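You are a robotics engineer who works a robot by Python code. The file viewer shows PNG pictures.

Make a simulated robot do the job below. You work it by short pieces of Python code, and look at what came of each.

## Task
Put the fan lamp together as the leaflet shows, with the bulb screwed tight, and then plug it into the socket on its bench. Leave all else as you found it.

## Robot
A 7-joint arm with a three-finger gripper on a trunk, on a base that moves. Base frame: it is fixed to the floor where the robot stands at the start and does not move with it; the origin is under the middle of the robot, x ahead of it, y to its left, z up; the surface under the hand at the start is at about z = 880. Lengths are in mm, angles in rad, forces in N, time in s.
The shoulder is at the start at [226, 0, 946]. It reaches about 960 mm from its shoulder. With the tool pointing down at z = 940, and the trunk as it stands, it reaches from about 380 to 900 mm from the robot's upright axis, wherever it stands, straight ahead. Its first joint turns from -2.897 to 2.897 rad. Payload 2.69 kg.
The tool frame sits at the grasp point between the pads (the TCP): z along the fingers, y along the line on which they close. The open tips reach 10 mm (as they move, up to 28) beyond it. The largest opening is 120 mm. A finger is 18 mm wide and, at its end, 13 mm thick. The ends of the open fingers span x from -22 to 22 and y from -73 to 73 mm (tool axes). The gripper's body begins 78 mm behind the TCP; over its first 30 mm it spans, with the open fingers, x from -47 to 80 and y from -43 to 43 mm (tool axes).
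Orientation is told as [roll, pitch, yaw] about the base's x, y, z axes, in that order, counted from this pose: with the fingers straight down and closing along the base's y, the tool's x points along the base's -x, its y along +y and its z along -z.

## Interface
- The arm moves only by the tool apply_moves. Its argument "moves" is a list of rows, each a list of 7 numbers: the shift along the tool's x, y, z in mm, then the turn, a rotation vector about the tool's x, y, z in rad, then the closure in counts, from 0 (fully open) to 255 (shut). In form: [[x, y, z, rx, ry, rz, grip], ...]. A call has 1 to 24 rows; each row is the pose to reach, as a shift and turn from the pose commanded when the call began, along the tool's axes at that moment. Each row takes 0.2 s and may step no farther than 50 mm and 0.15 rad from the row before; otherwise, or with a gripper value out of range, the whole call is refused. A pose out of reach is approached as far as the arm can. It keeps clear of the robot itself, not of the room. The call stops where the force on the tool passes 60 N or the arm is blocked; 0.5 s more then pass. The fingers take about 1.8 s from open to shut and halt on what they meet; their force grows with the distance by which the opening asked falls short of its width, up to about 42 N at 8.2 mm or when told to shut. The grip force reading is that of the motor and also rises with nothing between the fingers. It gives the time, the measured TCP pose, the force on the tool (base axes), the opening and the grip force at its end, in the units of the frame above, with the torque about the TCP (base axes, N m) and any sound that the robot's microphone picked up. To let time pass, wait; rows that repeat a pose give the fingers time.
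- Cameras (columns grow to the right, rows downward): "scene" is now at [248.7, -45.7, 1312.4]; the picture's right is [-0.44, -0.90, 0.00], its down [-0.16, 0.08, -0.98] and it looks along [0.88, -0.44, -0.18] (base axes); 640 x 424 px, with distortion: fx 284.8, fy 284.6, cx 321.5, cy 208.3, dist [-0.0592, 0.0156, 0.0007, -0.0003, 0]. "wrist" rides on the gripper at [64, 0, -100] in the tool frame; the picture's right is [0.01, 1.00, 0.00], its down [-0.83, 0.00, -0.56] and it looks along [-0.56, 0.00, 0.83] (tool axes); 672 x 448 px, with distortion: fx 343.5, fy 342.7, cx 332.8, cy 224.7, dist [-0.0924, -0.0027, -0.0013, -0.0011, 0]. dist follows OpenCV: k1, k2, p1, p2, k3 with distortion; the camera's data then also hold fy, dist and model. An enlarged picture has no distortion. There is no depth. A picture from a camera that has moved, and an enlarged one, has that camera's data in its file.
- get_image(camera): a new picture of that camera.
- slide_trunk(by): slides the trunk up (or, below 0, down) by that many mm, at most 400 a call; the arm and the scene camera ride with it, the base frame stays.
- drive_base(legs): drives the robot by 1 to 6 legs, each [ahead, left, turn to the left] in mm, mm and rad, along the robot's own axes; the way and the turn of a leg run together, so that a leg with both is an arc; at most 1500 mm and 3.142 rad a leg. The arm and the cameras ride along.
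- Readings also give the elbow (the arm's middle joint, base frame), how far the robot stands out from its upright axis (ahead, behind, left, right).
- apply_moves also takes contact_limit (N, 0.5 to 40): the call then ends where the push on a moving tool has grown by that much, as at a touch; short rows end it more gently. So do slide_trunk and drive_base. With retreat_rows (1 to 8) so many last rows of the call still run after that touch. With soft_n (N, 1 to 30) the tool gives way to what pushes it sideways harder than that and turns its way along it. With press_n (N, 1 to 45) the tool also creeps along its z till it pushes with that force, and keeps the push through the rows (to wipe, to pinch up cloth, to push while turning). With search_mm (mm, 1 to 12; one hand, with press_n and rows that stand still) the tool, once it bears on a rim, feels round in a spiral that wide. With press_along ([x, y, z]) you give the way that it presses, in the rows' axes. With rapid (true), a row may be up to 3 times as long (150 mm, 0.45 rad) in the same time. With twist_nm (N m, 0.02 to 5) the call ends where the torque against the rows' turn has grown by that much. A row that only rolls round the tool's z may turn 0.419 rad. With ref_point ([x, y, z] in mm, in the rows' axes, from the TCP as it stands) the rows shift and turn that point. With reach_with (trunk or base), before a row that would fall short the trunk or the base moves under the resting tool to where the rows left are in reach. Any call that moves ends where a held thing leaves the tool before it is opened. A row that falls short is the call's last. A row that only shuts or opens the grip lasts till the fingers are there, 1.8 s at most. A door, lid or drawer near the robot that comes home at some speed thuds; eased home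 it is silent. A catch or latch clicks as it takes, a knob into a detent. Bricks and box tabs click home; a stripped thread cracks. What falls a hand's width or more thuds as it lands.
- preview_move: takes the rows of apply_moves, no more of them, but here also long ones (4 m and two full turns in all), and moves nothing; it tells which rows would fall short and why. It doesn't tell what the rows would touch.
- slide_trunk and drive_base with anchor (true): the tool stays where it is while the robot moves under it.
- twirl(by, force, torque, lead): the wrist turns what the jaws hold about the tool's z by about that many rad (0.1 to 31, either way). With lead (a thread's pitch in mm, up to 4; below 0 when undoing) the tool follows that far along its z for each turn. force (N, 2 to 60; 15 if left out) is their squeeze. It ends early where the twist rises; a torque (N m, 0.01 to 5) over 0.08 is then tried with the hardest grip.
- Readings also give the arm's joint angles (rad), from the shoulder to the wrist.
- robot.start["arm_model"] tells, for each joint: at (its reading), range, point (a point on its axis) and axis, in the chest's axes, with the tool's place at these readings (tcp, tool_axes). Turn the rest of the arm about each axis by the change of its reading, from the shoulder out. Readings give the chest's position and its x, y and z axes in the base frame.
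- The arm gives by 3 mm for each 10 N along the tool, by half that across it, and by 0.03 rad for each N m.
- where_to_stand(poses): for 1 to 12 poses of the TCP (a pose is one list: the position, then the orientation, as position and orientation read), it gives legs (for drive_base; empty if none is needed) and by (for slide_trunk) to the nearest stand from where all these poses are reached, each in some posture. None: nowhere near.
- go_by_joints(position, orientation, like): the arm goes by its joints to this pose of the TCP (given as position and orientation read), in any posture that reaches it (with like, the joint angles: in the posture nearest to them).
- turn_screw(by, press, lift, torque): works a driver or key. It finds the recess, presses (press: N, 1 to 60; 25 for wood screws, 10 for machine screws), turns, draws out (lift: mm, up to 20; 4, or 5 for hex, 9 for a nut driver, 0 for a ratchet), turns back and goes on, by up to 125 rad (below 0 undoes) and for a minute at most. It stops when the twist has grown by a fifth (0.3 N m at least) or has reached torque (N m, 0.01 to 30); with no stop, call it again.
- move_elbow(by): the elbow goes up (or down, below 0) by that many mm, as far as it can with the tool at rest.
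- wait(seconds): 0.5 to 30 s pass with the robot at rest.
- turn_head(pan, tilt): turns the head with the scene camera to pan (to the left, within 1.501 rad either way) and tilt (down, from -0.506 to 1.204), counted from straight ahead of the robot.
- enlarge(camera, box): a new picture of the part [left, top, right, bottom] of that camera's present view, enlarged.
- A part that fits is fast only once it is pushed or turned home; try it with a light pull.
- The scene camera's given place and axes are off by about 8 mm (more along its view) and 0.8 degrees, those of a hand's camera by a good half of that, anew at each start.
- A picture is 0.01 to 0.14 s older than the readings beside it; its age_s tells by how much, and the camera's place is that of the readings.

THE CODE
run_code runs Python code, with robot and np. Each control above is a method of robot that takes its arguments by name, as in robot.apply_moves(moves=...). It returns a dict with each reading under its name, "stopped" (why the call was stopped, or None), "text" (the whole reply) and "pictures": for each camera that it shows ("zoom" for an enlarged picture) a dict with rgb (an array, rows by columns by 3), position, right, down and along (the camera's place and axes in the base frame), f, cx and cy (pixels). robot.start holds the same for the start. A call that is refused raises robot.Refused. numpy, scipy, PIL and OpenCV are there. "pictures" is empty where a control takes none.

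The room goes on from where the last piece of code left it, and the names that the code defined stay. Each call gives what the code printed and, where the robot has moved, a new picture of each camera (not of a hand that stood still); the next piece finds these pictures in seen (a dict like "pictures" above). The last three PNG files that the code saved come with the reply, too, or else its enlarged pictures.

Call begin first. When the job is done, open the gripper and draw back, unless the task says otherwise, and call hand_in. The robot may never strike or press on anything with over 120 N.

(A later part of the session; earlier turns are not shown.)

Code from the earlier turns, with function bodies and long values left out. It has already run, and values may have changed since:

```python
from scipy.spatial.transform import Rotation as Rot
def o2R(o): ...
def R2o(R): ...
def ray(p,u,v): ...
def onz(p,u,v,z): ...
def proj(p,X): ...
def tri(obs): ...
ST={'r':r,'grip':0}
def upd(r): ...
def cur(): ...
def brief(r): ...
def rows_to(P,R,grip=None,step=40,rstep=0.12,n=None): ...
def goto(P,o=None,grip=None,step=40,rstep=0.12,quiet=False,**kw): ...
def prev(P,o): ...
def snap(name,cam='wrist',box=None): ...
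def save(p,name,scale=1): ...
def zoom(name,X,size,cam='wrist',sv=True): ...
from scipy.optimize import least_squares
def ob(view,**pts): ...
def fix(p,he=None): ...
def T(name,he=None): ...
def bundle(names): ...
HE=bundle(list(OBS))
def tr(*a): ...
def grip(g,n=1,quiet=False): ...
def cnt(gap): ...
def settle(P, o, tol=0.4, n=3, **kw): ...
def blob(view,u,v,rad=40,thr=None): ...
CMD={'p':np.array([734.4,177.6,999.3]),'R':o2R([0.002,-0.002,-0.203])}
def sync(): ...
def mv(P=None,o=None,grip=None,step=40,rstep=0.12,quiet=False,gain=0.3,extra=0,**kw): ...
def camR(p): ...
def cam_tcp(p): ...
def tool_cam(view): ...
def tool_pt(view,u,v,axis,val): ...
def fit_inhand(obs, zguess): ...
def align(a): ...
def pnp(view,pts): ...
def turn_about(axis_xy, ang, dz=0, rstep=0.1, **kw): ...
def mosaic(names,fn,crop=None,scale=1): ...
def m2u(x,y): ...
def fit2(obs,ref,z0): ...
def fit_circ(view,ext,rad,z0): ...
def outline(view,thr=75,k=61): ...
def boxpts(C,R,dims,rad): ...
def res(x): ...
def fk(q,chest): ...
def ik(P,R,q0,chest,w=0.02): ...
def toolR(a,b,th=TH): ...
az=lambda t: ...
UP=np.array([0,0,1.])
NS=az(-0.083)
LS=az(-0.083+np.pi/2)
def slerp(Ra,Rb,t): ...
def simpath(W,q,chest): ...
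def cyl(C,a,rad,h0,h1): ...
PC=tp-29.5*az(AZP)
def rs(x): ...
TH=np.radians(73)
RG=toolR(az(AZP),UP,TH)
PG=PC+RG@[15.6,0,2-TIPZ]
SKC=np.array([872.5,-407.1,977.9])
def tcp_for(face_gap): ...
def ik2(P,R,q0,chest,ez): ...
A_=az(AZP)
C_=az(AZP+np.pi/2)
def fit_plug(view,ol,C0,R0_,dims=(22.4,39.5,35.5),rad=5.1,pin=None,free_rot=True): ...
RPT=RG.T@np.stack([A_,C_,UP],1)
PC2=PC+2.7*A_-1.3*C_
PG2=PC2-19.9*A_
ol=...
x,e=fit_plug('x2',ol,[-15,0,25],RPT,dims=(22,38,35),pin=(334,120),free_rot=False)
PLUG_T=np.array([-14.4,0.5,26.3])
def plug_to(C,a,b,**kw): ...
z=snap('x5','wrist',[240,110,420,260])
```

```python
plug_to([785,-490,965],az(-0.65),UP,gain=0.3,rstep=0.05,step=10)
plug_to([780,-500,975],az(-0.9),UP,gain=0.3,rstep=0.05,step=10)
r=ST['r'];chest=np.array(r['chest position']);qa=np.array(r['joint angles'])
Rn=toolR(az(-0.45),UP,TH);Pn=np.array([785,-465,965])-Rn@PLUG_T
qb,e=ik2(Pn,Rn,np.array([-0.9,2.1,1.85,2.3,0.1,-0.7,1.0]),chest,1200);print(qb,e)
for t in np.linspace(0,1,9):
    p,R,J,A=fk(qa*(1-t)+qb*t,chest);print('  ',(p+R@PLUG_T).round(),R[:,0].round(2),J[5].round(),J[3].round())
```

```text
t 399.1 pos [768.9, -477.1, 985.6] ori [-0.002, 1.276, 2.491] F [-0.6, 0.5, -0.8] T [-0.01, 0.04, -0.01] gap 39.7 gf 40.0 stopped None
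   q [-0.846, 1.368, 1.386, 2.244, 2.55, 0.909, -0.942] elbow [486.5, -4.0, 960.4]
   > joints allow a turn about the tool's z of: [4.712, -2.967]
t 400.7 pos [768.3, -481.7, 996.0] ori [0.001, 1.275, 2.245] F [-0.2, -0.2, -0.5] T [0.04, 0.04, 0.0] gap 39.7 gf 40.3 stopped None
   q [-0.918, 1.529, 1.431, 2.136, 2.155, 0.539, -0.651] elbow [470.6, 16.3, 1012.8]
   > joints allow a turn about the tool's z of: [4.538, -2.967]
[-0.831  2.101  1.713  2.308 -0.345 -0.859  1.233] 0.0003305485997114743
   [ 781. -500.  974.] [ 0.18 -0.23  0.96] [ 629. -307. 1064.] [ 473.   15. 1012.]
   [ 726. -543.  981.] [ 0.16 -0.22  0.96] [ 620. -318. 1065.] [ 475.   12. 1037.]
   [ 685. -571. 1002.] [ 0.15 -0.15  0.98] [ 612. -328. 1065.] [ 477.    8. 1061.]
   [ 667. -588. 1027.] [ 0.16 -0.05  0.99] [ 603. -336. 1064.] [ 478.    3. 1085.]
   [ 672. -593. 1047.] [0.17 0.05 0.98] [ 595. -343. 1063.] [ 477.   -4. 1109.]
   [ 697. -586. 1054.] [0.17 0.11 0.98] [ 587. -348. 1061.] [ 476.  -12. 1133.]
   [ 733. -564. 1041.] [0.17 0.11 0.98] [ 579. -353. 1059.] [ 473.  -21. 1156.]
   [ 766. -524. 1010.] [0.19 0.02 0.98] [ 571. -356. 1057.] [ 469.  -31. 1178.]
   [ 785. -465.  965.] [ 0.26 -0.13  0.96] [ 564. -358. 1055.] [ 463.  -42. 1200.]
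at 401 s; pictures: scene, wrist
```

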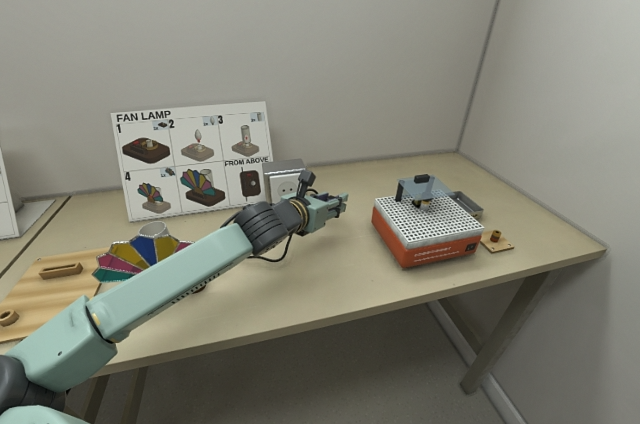

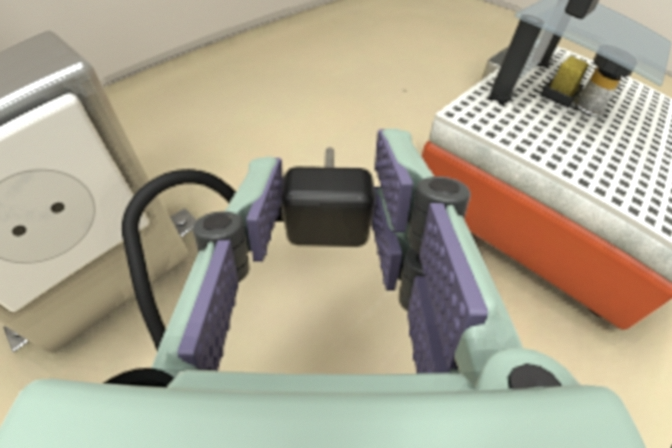

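```python
plug_to([778,-512,955],az(-1.08),UP,gain=0.3,rstep=0.05,step=10)
def plan(C,azi,seed,ez=1205):
    r=ST['r'];chest=np.array(r['chest position']);qa=np.array(r['joint angles'])
    Rn=toolR(az(azi),UP,TH);Pn=np.array(C)-Rn@PLUG_T
    qb,e=ik2(Pn,Rn,np.array(seed),chest,ez);print(qb,e)
    for t in np.linspace(0,1,7):
        p,R,J,A=fk(qa*(1-t)+qb*t,chest);print('  ',(p+R@PLUG_T).round(),R[:,0].round(2),J[5].round(),J[3].round())
    return Pn,Rn,qb
plan([778,-495,950],-0.8,[-0.9,2.1,1.85,2.2,0.5,-0.4,0.7])
plan([780,-480,950],-0.65,[-0.9,2.1,1.85,2.2,0.2,-0.5,1.0])
```

```text
t 401.9 pos [768.5, -493.6, 976.6] ori [0.013, 1.274, 2.072] F [-0.1, 0.3, -2.1] T [-0.04, -0.02, -0.03] gap 39.7 gf 39.9 stopped None
   q [-0.913, 1.679, 1.581, 2.028, 1.592, 0.239, -0.122] elbow [474.2, 12.3, 1062.2]
   > joints allow a turn about the tool's z of: [4.538, -2.967]
[-0.862  2.124  1.829  2.206  0.119 -0.408  0.958] 0.0005685711821421012
   [ 778. -512.  955.] [ 0.14 -0.25  0.96] [ 664. -294. 1045.] [ 473.   13. 1062.]
   [ 755. -530.  964.] [ 0.13 -0.22  0.97] [ 654. -302. 1045.] [ 473.    8. 1087.]
   [ 742. -541.  972.] [ 0.14 -0.19  0.97] [ 644. -309. 1045.] [ 472.    2. 1112.]
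   [ 740. -544.  976.] [ 0.15 -0.16  0.98] [ 635. -313. 1044.] [ 469.   -5. 1136.]
   [ 748. -538.  975.] [ 0.16 -0.15  0.98] [ 625. -317. 1043.] [ 465.  -14. 1160.]
   [ 762. -522.  966.] [ 0.18 -0.16  0.97] [ 616. -318. 1041.] [ 460.  -24. 1183.]
   [ 778. -495.  950.] [ 0.2  -0.21  0.96] [ 607. -318. 1040.] [ 454.  -35. 1205.]
[-0.859  2.121  1.8    2.27  -0.1   -0.599  1.103] 0.00026412775153741744
   [ 778. -512.  955.] [ 0.14 -0.25  0.96] [ 664. -294. 1045.] [ 473.   13. 1062.]
   [ 749. -536.  974.] [ 0.13 -0.19  0.97] [ 650. -305. 1046.] [ 473.    8. 1087.]
   [ 736. -550.  990.] [ 0.13 -0.12  0.98] [ 637. -313. 1047.] [ 472.    2. 1112.]
   [ 737. -552.  999.] [ 0.14 -0.07  0.99] [ 624. -320. 1046.] [ 470.   -6. 1136.]
   [ 749. -543.  996.] [ 0.15 -0.06  0.99] [ 611. -326. 1044.] [ 466.  -15. 1160.]
   [ 766. -519.  979.] [ 0.18 -0.09  0.98] [ 597. -329. 1042.] [ 461.  -25. 1183.]
   [ 780. -480.  950.] [ 0.23 -0.18  0.96] [ 584. -331. 1040.] [ 455.  -36. 1205.]
at 402 s; pictures: scene, wrist
```

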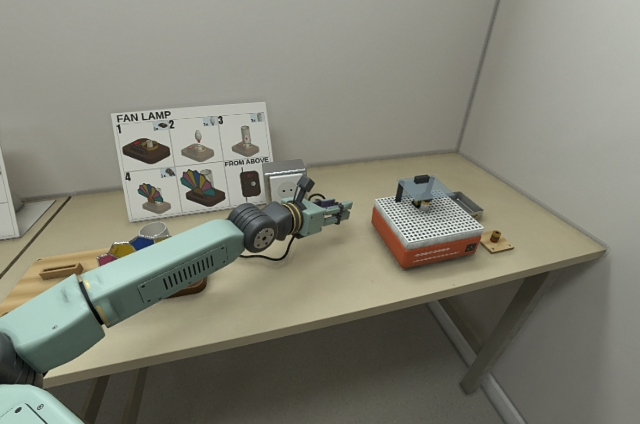

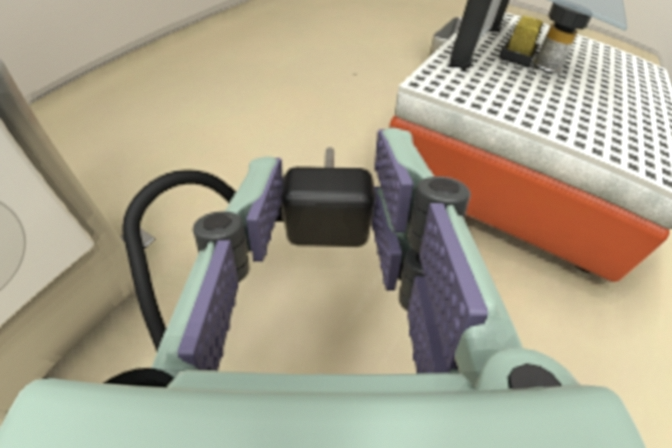

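```python
Pn,Rn,qb=plan([778,-495,950],-0.8,[-0.9,2.1,1.85,2.2,0.5,-0.4,0.7])
r=upd(robot.go_by_joints(position=[float(x) for x in Pn],orientation=[float(x) for x in R2o(Rn)],like=[float(x) for x in qb]));brief(r);sync()
plug_to([783,-478,953],az(-0.6),UP,gain=0.3,rstep=0.05,step=10)
```

```text
[-0.862  2.124  1.829  2.206  0.119 -0.408  0.958] 0.0005685711821421012
   [ 778. -512.  955.] [ 0.14 -0.25  0.96] [ 664. -294. 1045.] [ 473.   13. 1062.]
   [ 755. -530.  964.] [ 0.13 -0.22  0.97] [ 654. -302. 1045.] [ 473.    8. 1087.]
   [ 742. -541.  972.] [ 0.14 -0.19  0.97] [ 644. -309. 1045.] [ 472.    2. 1112.]
   [ 740. -544.  976.] [ 0.15 -0.16  0.98] [ 635. -313. 1044.] [ 469.   -5. 1136.]
   [ 748. -538.  975.] [ 0.16 -0.15  0.98] [ 625. -317. 1043.] [ 465.  -14. 1160.]
   [ 762. -522.  966.] [ 0.18 -0.16  0.97] [ 616. -318. 1041.] [ 460.  -24. 1183.]
   [ 778. -495.  950.] [ 0.2  -0.21  0.96] [ 607. -318. 1040.] [ 454.  -35. 1205.]
t 404.4 pos [765.2, -480.2, 970.4] ori [-0.003, 1.278, 2.342] F [0.1, 0.8, -0.4] T [0.0, 0.0, 0.0] gap 39.7 gf 40.1 stopped None
   q [-0.862, 2.126, 1.831, 2.206, 0.127, -0.41, 0.948] elbow [451.8, -32.3, 1205.8]
t 405.7 pos [765.0, -466.5, 975.7] ori [0.006, 1.272, 2.545] F [0.8, 0.0, -0.6] T [0.04, 0.04, -0.04] gap 39.7 gf 40.6 stopped None
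   q [-0.841, 2.164, 1.801, 2.278, -0.145, -0.648, 1.077] elbow [452.8, -47.1, 1216.5]
   > joints allow a turn about the tool's z of: [1.92, -6.109]
at 406 s; pictures: scene, wrist
```

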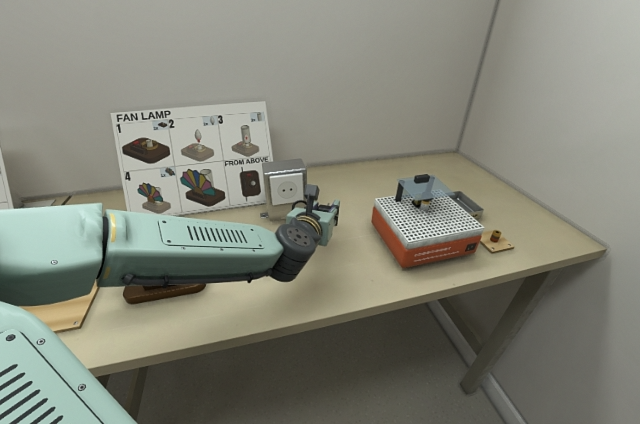

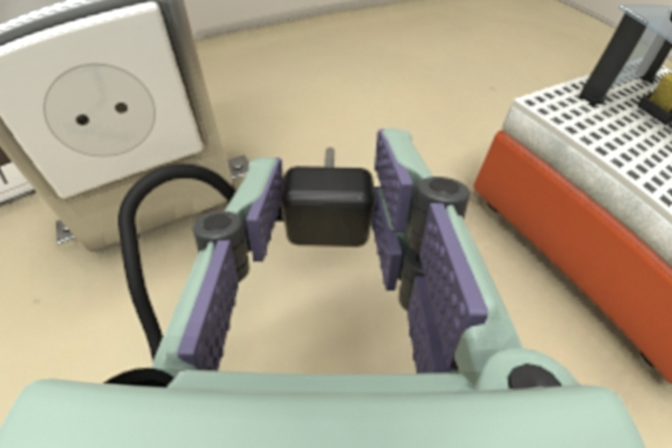

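```python
def rollb(azi,ph): return np.cos(ph)*UP+np.sin(ph)*az(azi+np.pi/2)
plug_to([795,-440,970],az(-0.25),rollb(-0.25,0.15),gain=0.3,rstep=0.05,step=10)
zoom('y0',SKC,130)
plug_to([805,-420,978],az(-0.12),rollb(-0.12,0.85),gain=0.3,rstep=0.05,step=10)
zoom('y1',SKC,130)
```

```text
t 407.8 pos [775.4, -429.0, 990.5] ori [0.471, 1.237, -2.947] F [0.6, 0.4, -0.6] T [0.0, 0.01, -0.04] gap 39.7 gf 40.2 stopped None
   q [-0.831, 1.969, 1.632, 2.313, -0.438, -1.073, 1.218] elbow [474.6, -28.4, 1159.1]
   > joints allow a turn about the tool's z of: [1.92, -6.283]
t 411.0 pos [786.7, -401.9, 993.4] ori [1.315, 0.686, -2.081] F [-0.2, -0.2, -1.0] T [-0.01, -0.03, -0.01] gap 39.7 gf 40.2 stopped None
   q [-0.942, 1.522, 1.501, 2.323, -0.288, -1.066, 0.913] elbow [466.1, 21.3, 1007.6]
   > joints allow a turn about the tool's z of: [2.793, -5.236]
at 411 s; pictures: scene, wrist, y0.png, y1.png
```

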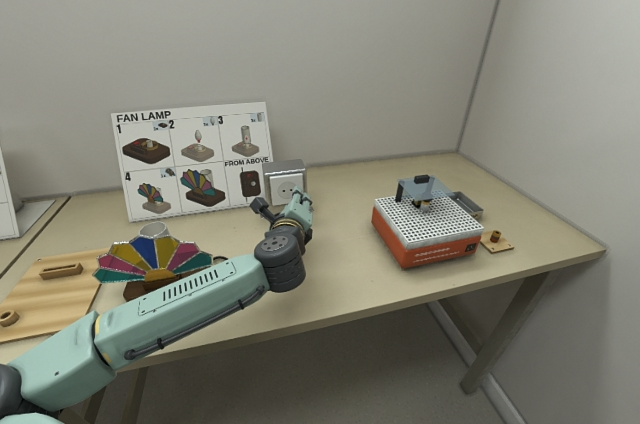

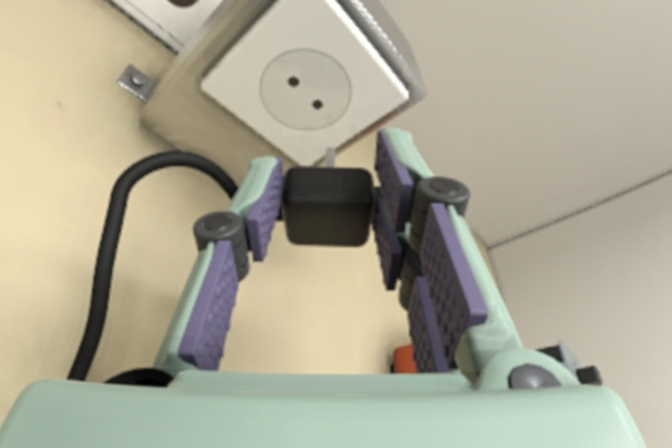

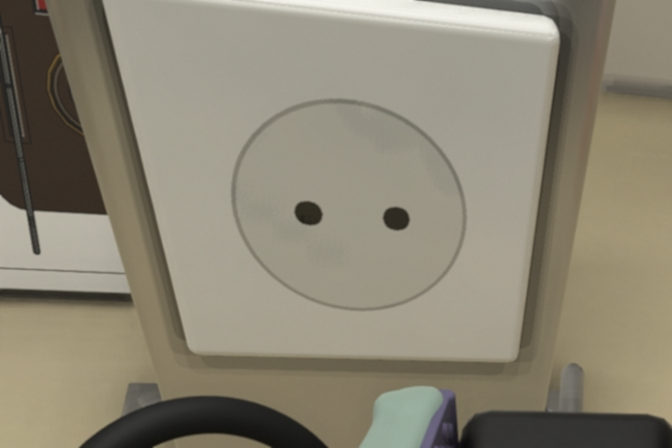

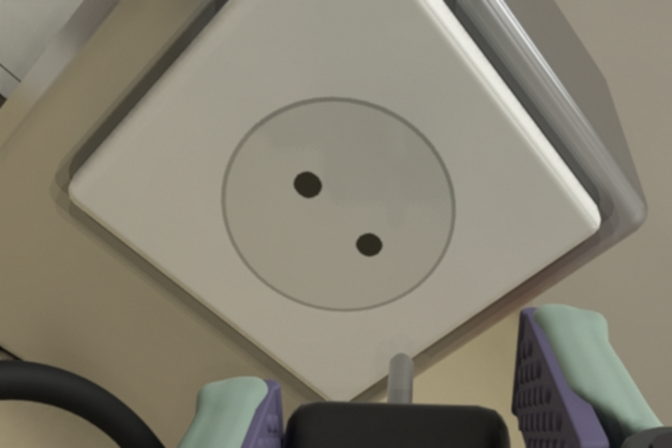

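```python
r=upd(robot.move_elbow(by=190));brief(r)
plug_to([812,-410,978],az(-0.1),rollb(-0.1,1.25),gain=0.3,rstep=0.05,step=10)
if ST['r']['elbow'][2]<1130:
    r=upd(robot.move_elbow(by=float(1200-ST['r']['elbow'][2])));brief(r)
plug_to(SKC-NS*54.5,NS,LS,gain=0.3,rstep=0.05,step=10)
if ST['r']['elbow'][2]<1130:
    r=upd(robot.move_elbow(by=float(1180-ST['r']['elbow'][2])));brief(r)
z=snap('y2','wrist',[230,40,430,220]);save(z,'y2.png')
zoom('y2s',SKC-NS*30,130,'scene')
```

```text
t 412.5 pos [785.3, -402.5, 994.1] ori [1.314, 0.687, -2.079] F [-0.2, -0.2, -1.5] T [0.04, 0.01, -0.04] gap 39.7 gf 40.2 stopped None
   q [-0.913, 2.068, 1.752, 2.325, -0.178, -0.935, 0.278] elbow [448.2, -18.7, 1189.8]
t 414.6 pos [791.0, -387.4, 985.4] ori [1.476, 0.308, -1.985] F [1.2, -0.1, -0.4] T [0.02, -0.01, -0.01] gap 39.7 gf 40.2 stopped None
   q [-1.011, 1.66, 1.663, 2.318, -0.017, -0.911, 0.216] elbow [445.9, 34.6, 1052.0]
   > joints allow a turn about the tool's z of: [3.316, -4.887]
t 416.1 pos [791.0, -387.7, 985.5] ori [1.47, 0.307, -1.98] F [0.4, -0.4, -0.7] T [0.08, -0.01, -0.01] gap 39.7 gf 40.1 stopped None
   q [-0.902, 2.126, 1.904, 2.318, 0.115, -0.944, -0.368] elbow [449.4, -25.6, 1201.1]
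t 417.8 pos [799.3, -377.0, 978.1] ori [1.571, 0.0, -1.949] F [-0.4, -0.1, -0.7] T [0.0, -0.02, -0.03] gap 39.7 gf 40.4 stopped None
   q [-0.983, 1.791, 1.815, 2.297, 0.241, -0.948, -0.408] elbow [449.7, 28.2, 1093.8]
   > joints allow a turn about the tool's z of: [3.84, -4.538]
t 418.9 pos [799.2, -377.2, 978.1] ori [1.569, 0.0, -1.949] F [0.7, 0.0, -0.2] T [0.04, -0.05, -0.06] gap 39.7 gf 40.4 stopped None
   q [-0.895, 2.046, 1.963, 2.299, 0.288, -1.018, -0.716] elbow [456.9, -13.0, 1175.7]
at 419 s; pictures: scene, wrist, y2.png, y2s.png
```

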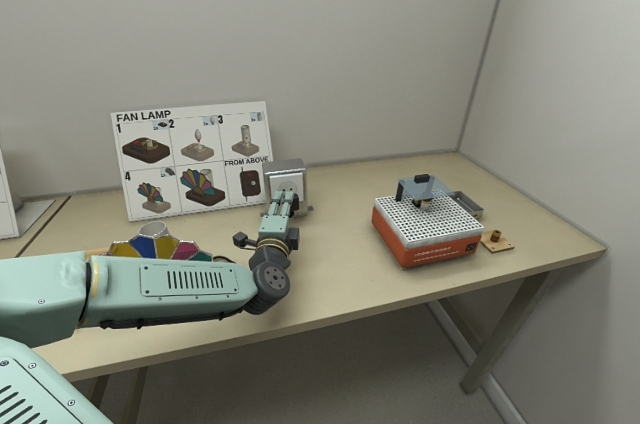

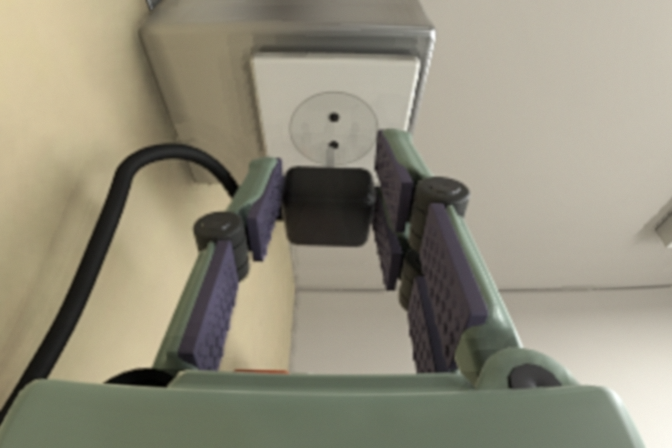

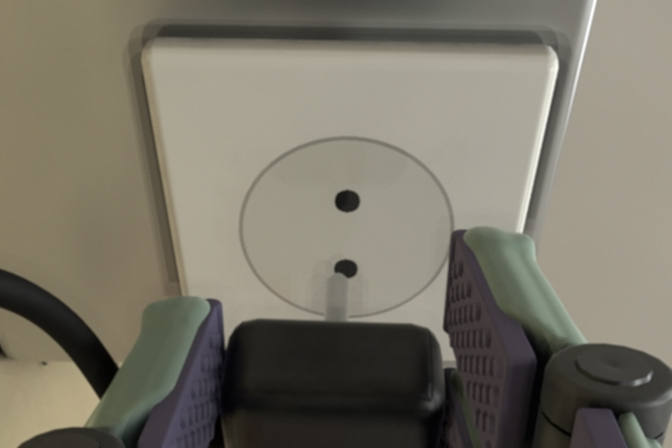

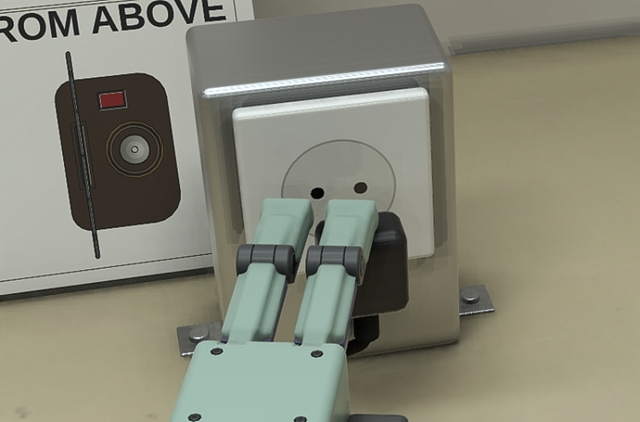

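```python
h1=tr(('y0',308,213),('y1',307.5,184.5),('y2',347,201));h2=tr(('y0',396,218),('y1',369,244.5),('y2',345.5,268));print(h1,h2,np.linalg.norm(h1[0]-h2[0]))
SK2=(h1[0]+h2[0])/2;print(SK2,SKC)
c=tool_cam('y2')
def sock_in_tool(view,pts):
    c=tool_cam(view)
    def res(x):
        R=CMD['R'].T@np.stack([NS,LS,UP],1)@Rot.from_rotvec(x[3:]).as_matrix()
        out=[]
        for (l,u),uv in pts: out+=list(proj(c,x[:3]+R@[0,l,u])[0]-uv)
        return np.r_[out,x[3:]/0.01]
    s=least_squares(res,np.r_[CMD['R'].T@(SKC-CMD['p']),0,0,0]);return s.x,s.fun
x,f=sock_in_tool('y2',[((9.5,0),(347,201)),((-9.5,0),(345.5,268)),((0,25),(454,229)),((0,-25),(241,226))]);print(x,f,CMD['p']+CMD['R']@x[:3])
pin_t=PLUG_T+RPT@[29.5,0,9.5];print('pin pred',proj(c,pin_t),'hole L pred',proj(c,CMD['R'].T@(h1[0]-CMD['p'])))
```

```text
(array([ 879.193, -398.326,  979.508]), [0.56, 0.64, 0.53]) (array([ 877.985, -417.211,  979.472]), [0.53, 0.57, 0.48]) 18.923589847396844
[ 878.589 -407.768  979.49 ] [ 872.5 -407.1  977.9]
[ 1.79   3.012 86.532 -0.002 -0.001  0.004] [ 0.622 -4.957  0.742 -3.305 -1.052  4.199 -0.31   4.138 -0.154 -0.072
  0.382] [ 880.204 -409.095  980.627]
pin pred [[335.114 279.42 ]] hole L pred [[342.784 196.123]]
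at 419 s; pictures: none, as the robot has not moved
```

```python
SK2=np.array([878.6,-408.0,979.7])
plug_to(SK2-NS*(29.5+8),NS,LS,gain=0.2,step=4,contact_limit=3)
z=snap('y3','wrist',[270,100,390,180]);save(z,'y3.png')
zoom('y3s',SK2-NS*15,100,'scene')
```

```text
t 420.5 pos [821.8, -380.4, 978.8] ori [1.569, 0.0, -1.949] F [0.0, -0.3, -0.3] T [0.03, -0.03, -0.03] gap 39.7 gf 40.3 stopped None
   q [-0.925, 1.88, 1.861, 2.225, 0.248, -0.929, -0.525] elbow [461.8, 4.2, 1119.7]
   > joints allow a turn about the tool's z of: [3.84, -4.538]
at 421 s; pictures: scene, wrist, y3.png, y3s.png
```

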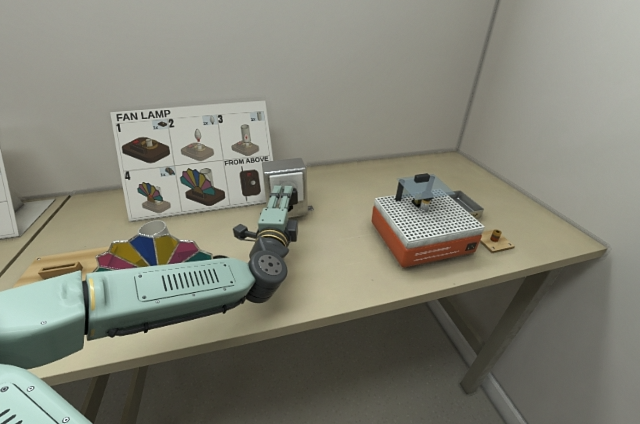

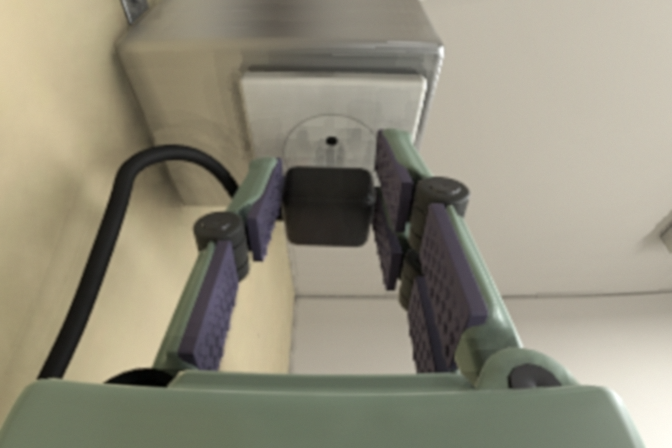

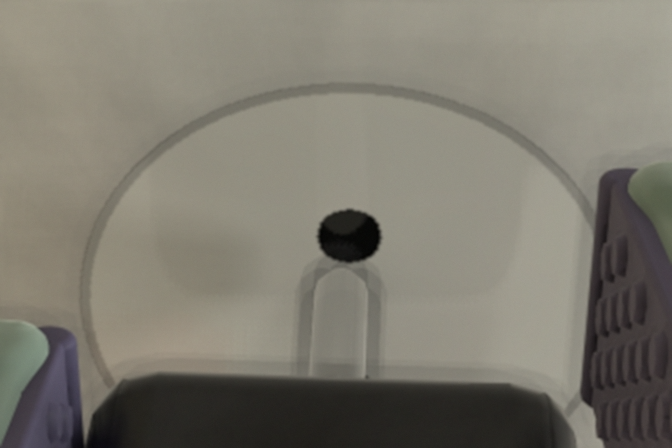

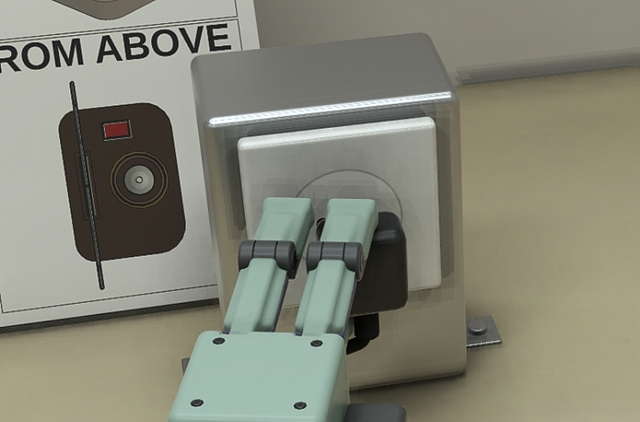

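```python
mv(CMD['p']+[0,0,0.8],gain=0,quiet=True)
P0=CMD['p'].copy()
r=mv(P0+NS*16,gain=0,step=1,contact_limit=3)
print('advanced',(np.array(r['position'])-P0)@NS)
z=snap('y4','wrist',[270,100,390,180]);save(z,'y4.png')
zoom('y4s',SK2-NS*15,100,'scene')
```

```text
t 423.0 pos [826.1, -382.2, 979.1] ori [1.569, 0.0, -1.949] F [-0.4, 0.7, -0.1] T [0.02, -0.02, -0.01] gap 39.7 gf 39.9 stopped stopped in row 7: the force on the tool changed by as much as was asked; the commanded pose now lies on the row's line, as far along as the tool got
   q [-0.918, 1.878, 1.859, 2.21, 0.246, -0.92, -0.524] elbow [461.5, 8.8, 1120.1]
   > joints allow a turn about the tool's z of: [3.84, -4.538]
   > stopped in row 7: the force on the tool changed by as much as was asked; the commanded pose now lies on the row's line, as far along as the tool got
advanced 4.072847398734358
at 423 s; pictures: scene, wrist, y4.png, y4s.png
```

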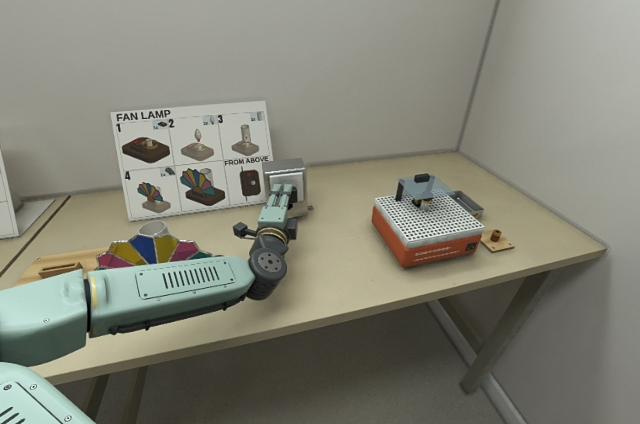

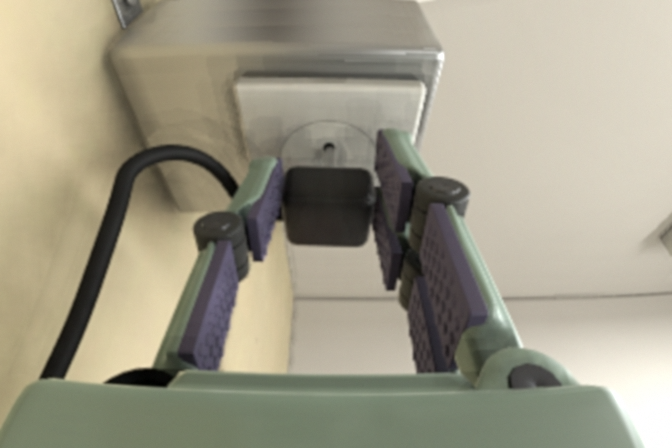

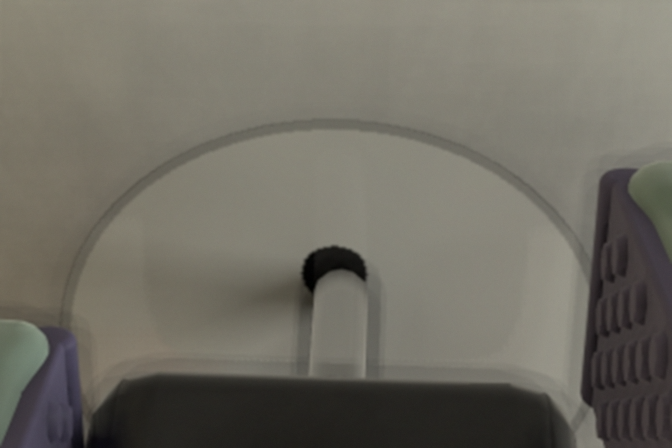

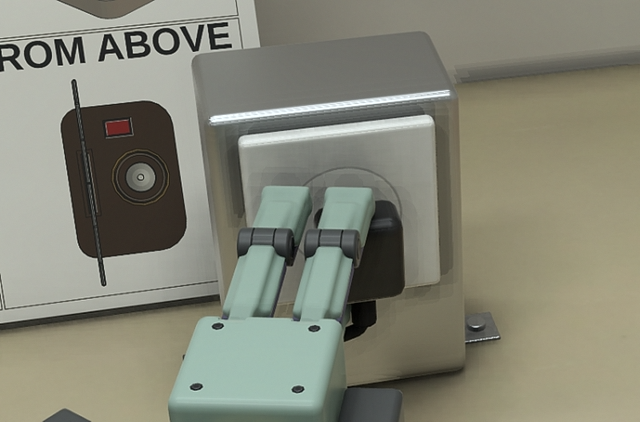

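```python
PT0=CMD['p'].copy()
mv(PT0-2*NS,gain=0,quiet=True)
mv(PT0-2*NS+1.3*LS+[0,0,-0.5],gain=0,quiet=True)
z=snap('y5a','wrist',[270,100,390,180]);save(z,'y5a.png')
r=mv(CMD['p']+NS*10,gain=0,step=0.8,contact_limit=4)
print('in by',(np.array(r['position'])-PT0)@NS)
z=snap('y5','wrist',[270,100,390,180]);save(z,'y5.png')
```

```text
t 425.9 pos [827.4, -381.7, 979.7] ori [1.569, 0.0, -1.949] F [-0.6, 0.6, -0.8] T [0.05, 0.04, -0.03] gap 39.7 gf 40.3 stopped stopped in row 7: the force on the tool changed by as much as was asked; the commanded pose now lies on the row's line, as far along as the tool got
   q [-0.92, 1.874, 1.857, 2.206, 0.246, -0.916, -0.52] elbow [463.1, 4.5, 1119.4]
   > joints allow a turn about the tool's z of: [3.84, -4.538]
   > stopped in row 7: the force on the tool changed by as much as was asked; the commanded pose now lies on the row's line, as far along as the tool got
in by 1.2540723525754616
at 426 s; pictures: scene, wrist, y5a.png, y5.png
```

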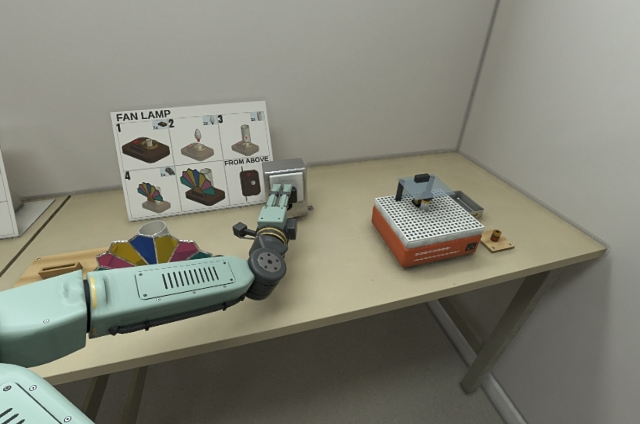

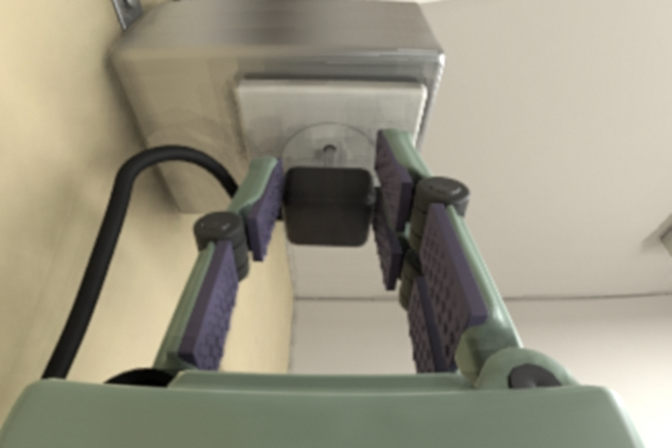

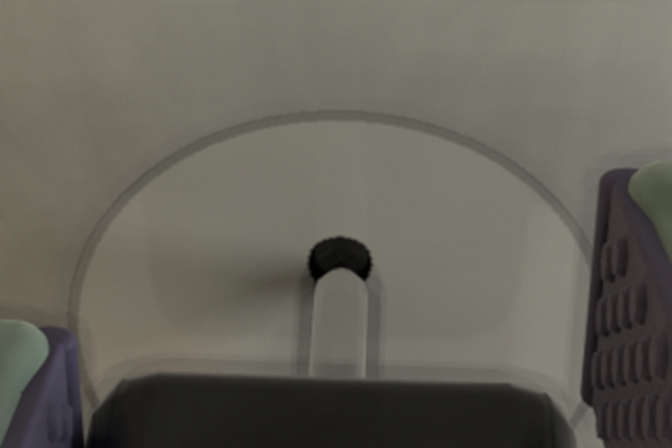

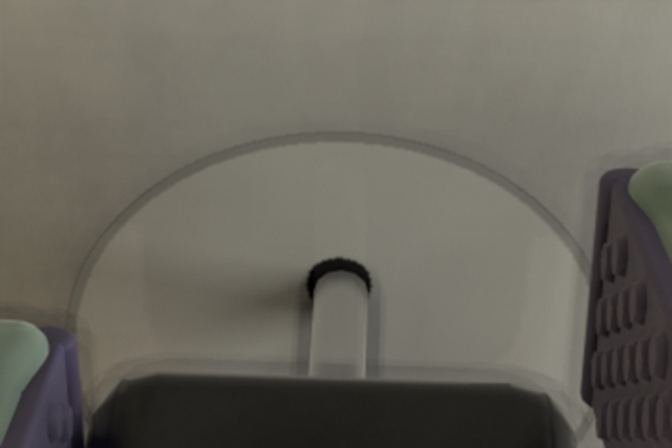

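```python
r=mv(CMD['p']+NS*12,gain=0,step=0.8,contact_limit=12)
print('in by',(np.array(r['position'])-PT0)@NS)
z=snap('y6','wrist',[270,100,390,180]);save(z,'y6.png')
```

```text
t 429.2 pos [835.4, -381.7, 980.4] ori [1.569, -0.001, -1.951] F [-6.3, 5.2, 0.3] T [-0.07, 0.01, -0.02] gap 39.7 gf 40.5 stopped None
   q [-0.909, 1.864, 1.857, 2.175, 0.25, -0.895, -0.52] elbow [467.9, 4.3, 1115.2]
   > joints allow a turn about the tool's z of: [3.84, -4.538]
in by 9.226532168383573
at 429 s; pictures: scene, wrist, y6.png
```

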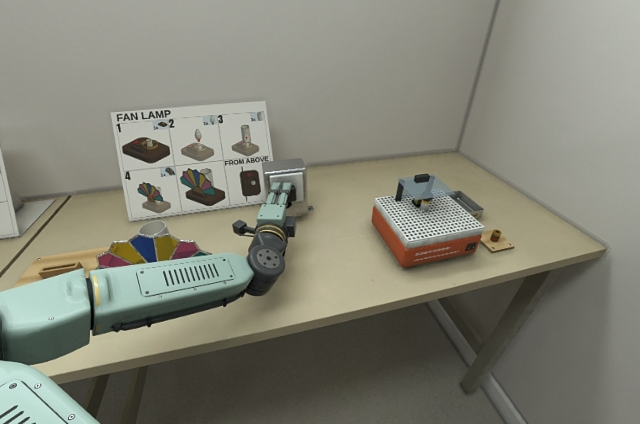

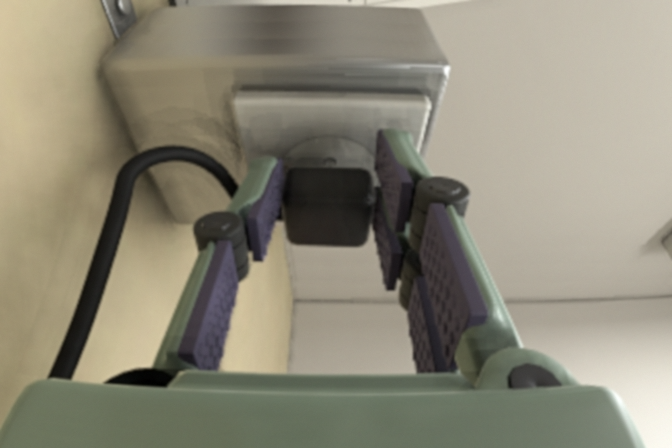

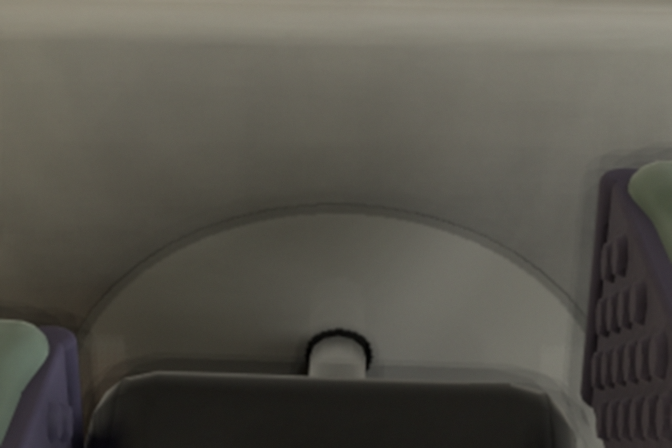

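```python
mv(CMD['p']+0.9*LS,gain=0,extra=3)
r=mv(CMD['p']+NS*15+0.4*LS,gain=0,step=0.8,contact_limit=22)
print('in by',(np.array(r['position'])-PT0)@NS)
z=snap('y7','wrist',[240,100,420,240]);save(z,'y7.png')
zoom('y7s',SK2-NS*15,100,'scene')
```

```text
t 430.1 pos [836.9, -381.3, 979.8] ori [1.569, -0.002, -1.953] F [-6.3, 2.7, -1.7] T [-0.01, 0.01, -0.07] gap 39.7 gf 40.2 stopped None
   q [-0.909, 1.862, 1.857, 2.173, 0.251, -0.89, -0.522] elbow [464.9, 5.0, 1116.2]
   > mean force: [-6.07, 2.72, -0.22]
   > joints allow a turn about the tool's z of: [3.84, -4.538]
t 434.1 pos [845.0, -382.1, 978.8] ori [1.568, -0.004, -1.959] F [-21.3, 8.2, -1.9] T [-0.06, 0.05, -0.18] gap 39.7 gf 40.1 stopped None
   q [-0.902, 1.854, 1.855, 2.145, 0.255, -0.864, -0.522] elbow [468.5, 1.1, 1111.4]
   > joints allow a turn about the tool's z of: [3.84, -4.712]
   > heard: snap
in by 18.82664584134798
at 434 s; pictures: scene, wrist, y7.png, y7s.png
```

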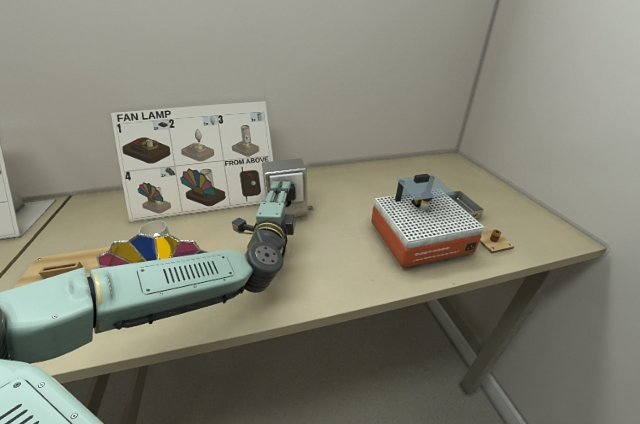

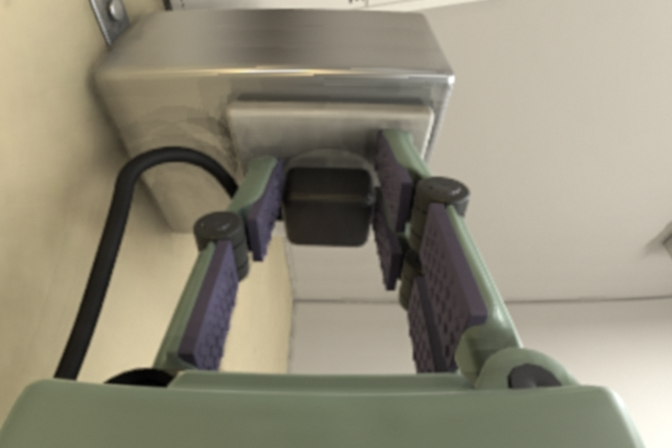

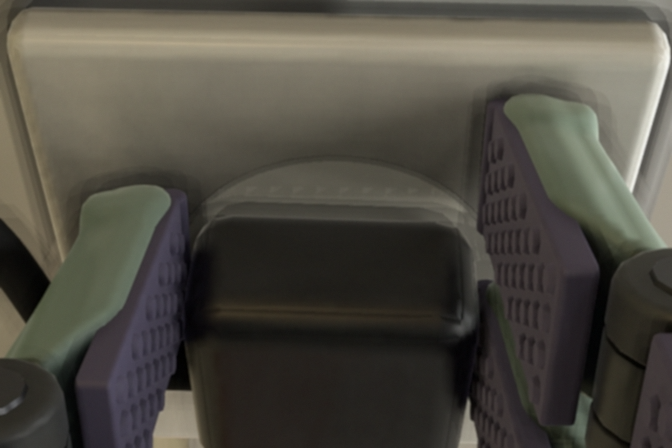

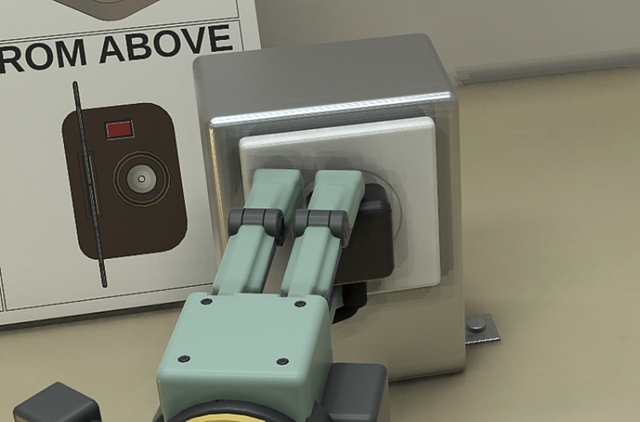

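```python
mv(CMD['p']-NS*5+0.5*LS,gain=0,extra=3,step=1.5)
mv(grip=cnt(49),gain=0,extra=3)
r=mv(CMD['p']-CMD['R'][:,2]*45,gain=0.3,step=3,contact_limit=4)
z=snap('y8','wrist',[250,50,410,190]);save(z,'y8.png')
zoom('y8s',SK2-NS*15,100,'scene')
```

```text
t 435.6 pos [845.0, -382.1, 978.8] ori [1.568, -0.004, -1.959] F [-12.6, 4.0, -1.1] T [-0.05, 0.0, -0.15] gap 39.7 gf 40.8 stopped None
   q [-0.904, 1.854, 1.854, 2.147, 0.253, -0.866, -0.52] elbow [467.9, 3.0, 1112.9]
   > mean force: [-11.97, 4.38, -0.51]
   > joints allow a turn about the tool's z of: [3.84, -4.712]
t 437.6 pos [844.8, -382.5, 979.1] ori [1.57, -0.007, -1.958] F [-0.4, -1.9, 2.0] T [-0.09, 0.0, -0.03] gap 48.9 gf 0.1 stopped None
   q [-0.906, 1.85, 1.85, 2.15, 0.255, -0.867, -0.518] elbow [466.5, 5.9, 1113.0]
   > mean force: [-0.04, -0.07, 0.92]
   > joints allow a turn about the tool's z of: [3.84, -4.538]
t 441.4 pos [806.0, -365.9, 980.2] ori [1.57, 0.001, -1.949] F [0.0, 1.0, 0.5] T [0.01, 0.01, -0.02] gap 48.9 gf 0.0 stopped None
   q [-0.991, 1.866, 1.848, 2.276, 0.271, -0.92, -0.51] elbow [440.7, 23.3, 1116.8]
   > joints allow a turn about the tool's z of: [3.84, -4.538]
at 441 s; pictures: scene, wrist, y8.png, y8s.png
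```

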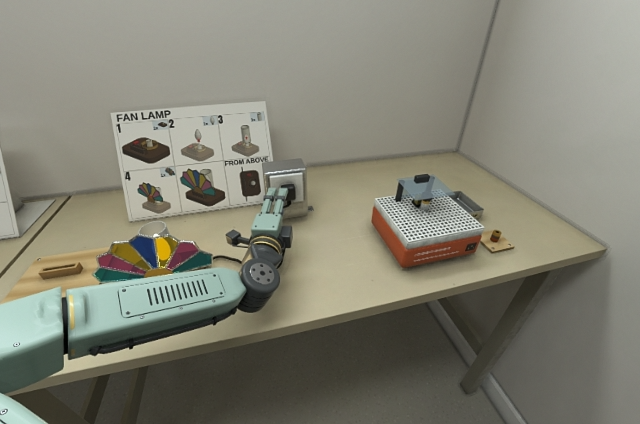

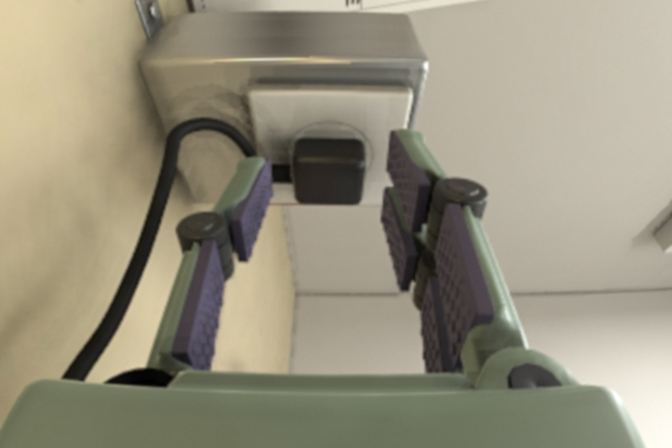

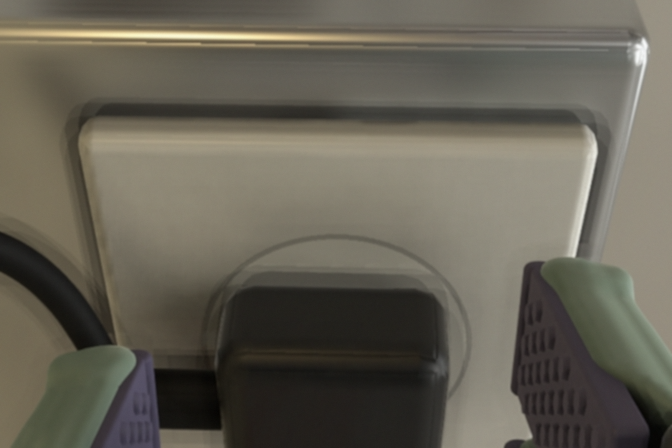

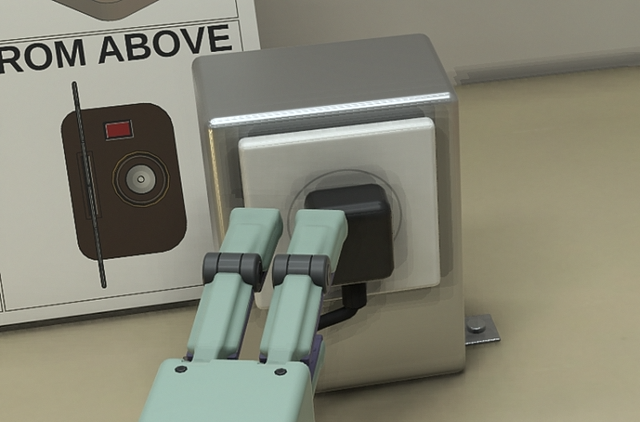

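```python
mv(CMD['p']+[-12,-25,25],gain=0.3,step=8,quiet=True)
mv([790,-410,1100],gain=0.3,step=15,quiet=True)
mv([800,-410,1120],toolR(NS,UP,TH),grip=0,gain=0.3,rstep=0.08)
prev([868,-408,1100],toolR(NS,UP,0.6))
```

```text
t 449.1 pos [799.4, -409.2, 1121.2] ori [0.01, 1.276, 3.062] F [-0.1, -0.2, 0.4] T [0.01, -0.01, -0.04] gap 119.7 gf 0.0 stopped None
   q [-0.757, 1.881, 1.257, 2.124, -0.749, -1.386, 1.721] elbow [495.2, -41.6, 1140.9]
   > joints allow a turn about the tool's z of: [1.396, -6.283]
every row is in reach
at 449 s; pictures: scene, wrist
```

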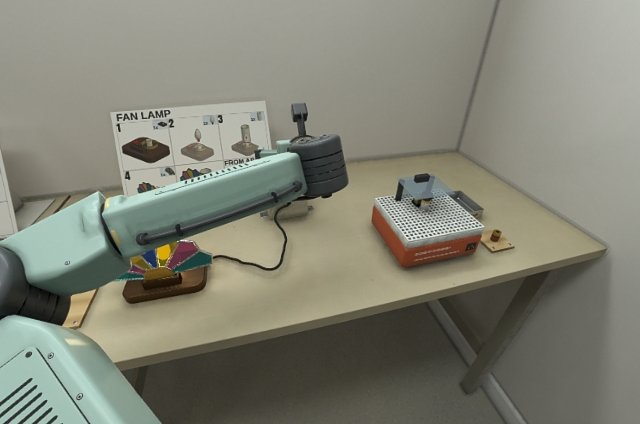

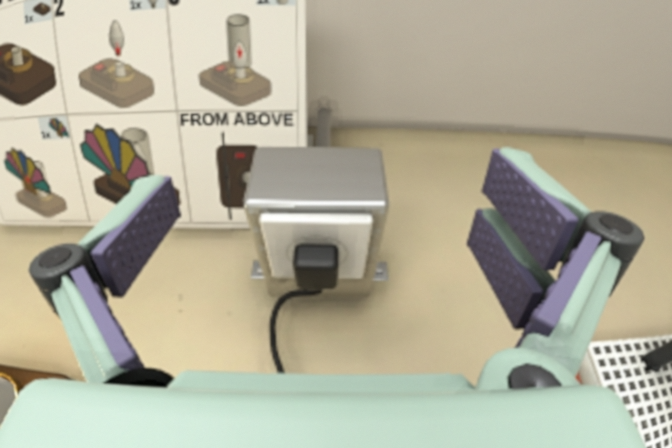

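```python
mv([860,-408,1100],toolR(NS,UP,0.6),gain=0.3,rstep=0.08,step=20)
zoom('z1',SK2-NS*8,110)
```

```text
t 451.5 pos [859.6, -406.7, 1099.1] ori [0.003, 0.598, 3.053] F [-0.2, 0.9, 0.4] T [0.0, -0.04, -0.03] gap 119.7 gf 0.0 stopped None
   q [-0.487, 1.916, 1.23, 1.429, -1.407, -1.573, 2.26] elbow [536.7, -120.3, 1156.1]
   > joints allow a turn about the tool's z of: [0.698, -5.411]
at 452 s; pictures: scene, wrist, z1.png
```

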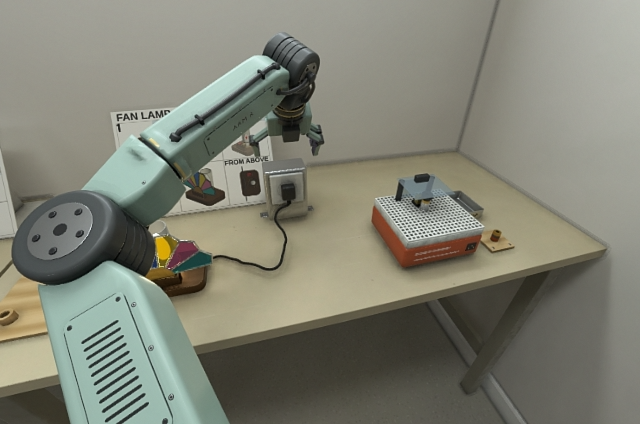

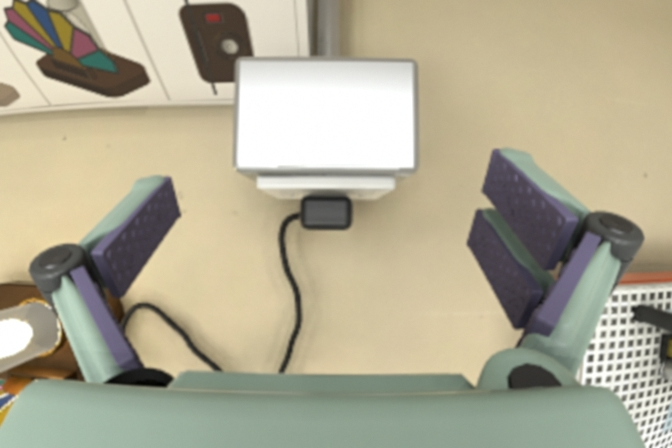

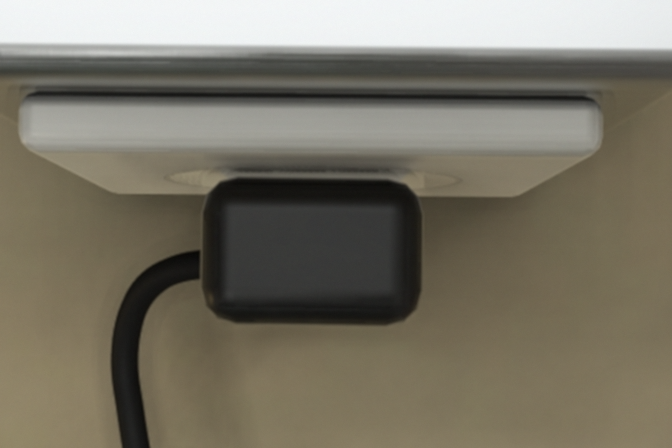

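```python
mv([740,-300,1150],toolR(NS,UP,0.6),gain=0.3,step=25,quiet=True)
zoom('z2',[745,-105,960],280)
mv([700,-470,1170],toolR(az(-0.3),UP,0.6),gain=0.3,step=25)
r=upd(robot.move_elbow(by=80))
r=upd(robot.turn_head(pan=0.05,tilt=0.6))
r=upd(robot.wait(seconds=3));brief(r)
zoom('z3',[735,-110,950],300,'scene');zoom('z4',[860,-400,950],220,'scene')
```

```text
t 455.5 pos [702.3, -471.1, 1170.1] ori [-0.002, 0.595, 2.844] F [0.5, -0.5, -0.3] T [-0.02, 0.01, -0.01] gap 119.7 gf 0.1 stopped None
   q [-0.508, 2.016, 0.991, 1.719, -1.599, -1.733, 2.129] elbow [516.1, -122.6, 1194.6]
   > joints allow a turn about the tool's z of: [0.873, -5.061]
t 460.7 pos [701.9, -471.4, 1170.2] ori [-0.001, 0.596, 2.844] F [0.6, -1.0, -0.3] T [0.05, -0.03, 0.01] gap 119.7 gf 0.1 stopped None
   q [-0.593, 2.14, 1.073, 1.721, -1.723, -1.59, 2.142] elbow [488.0, -110.4, 1224.7]
   > mean force: [-0.05, 0.13, -0.02]
at 461 s; pictures: scene, wrist, z2.png, z3.png, z4.png
```

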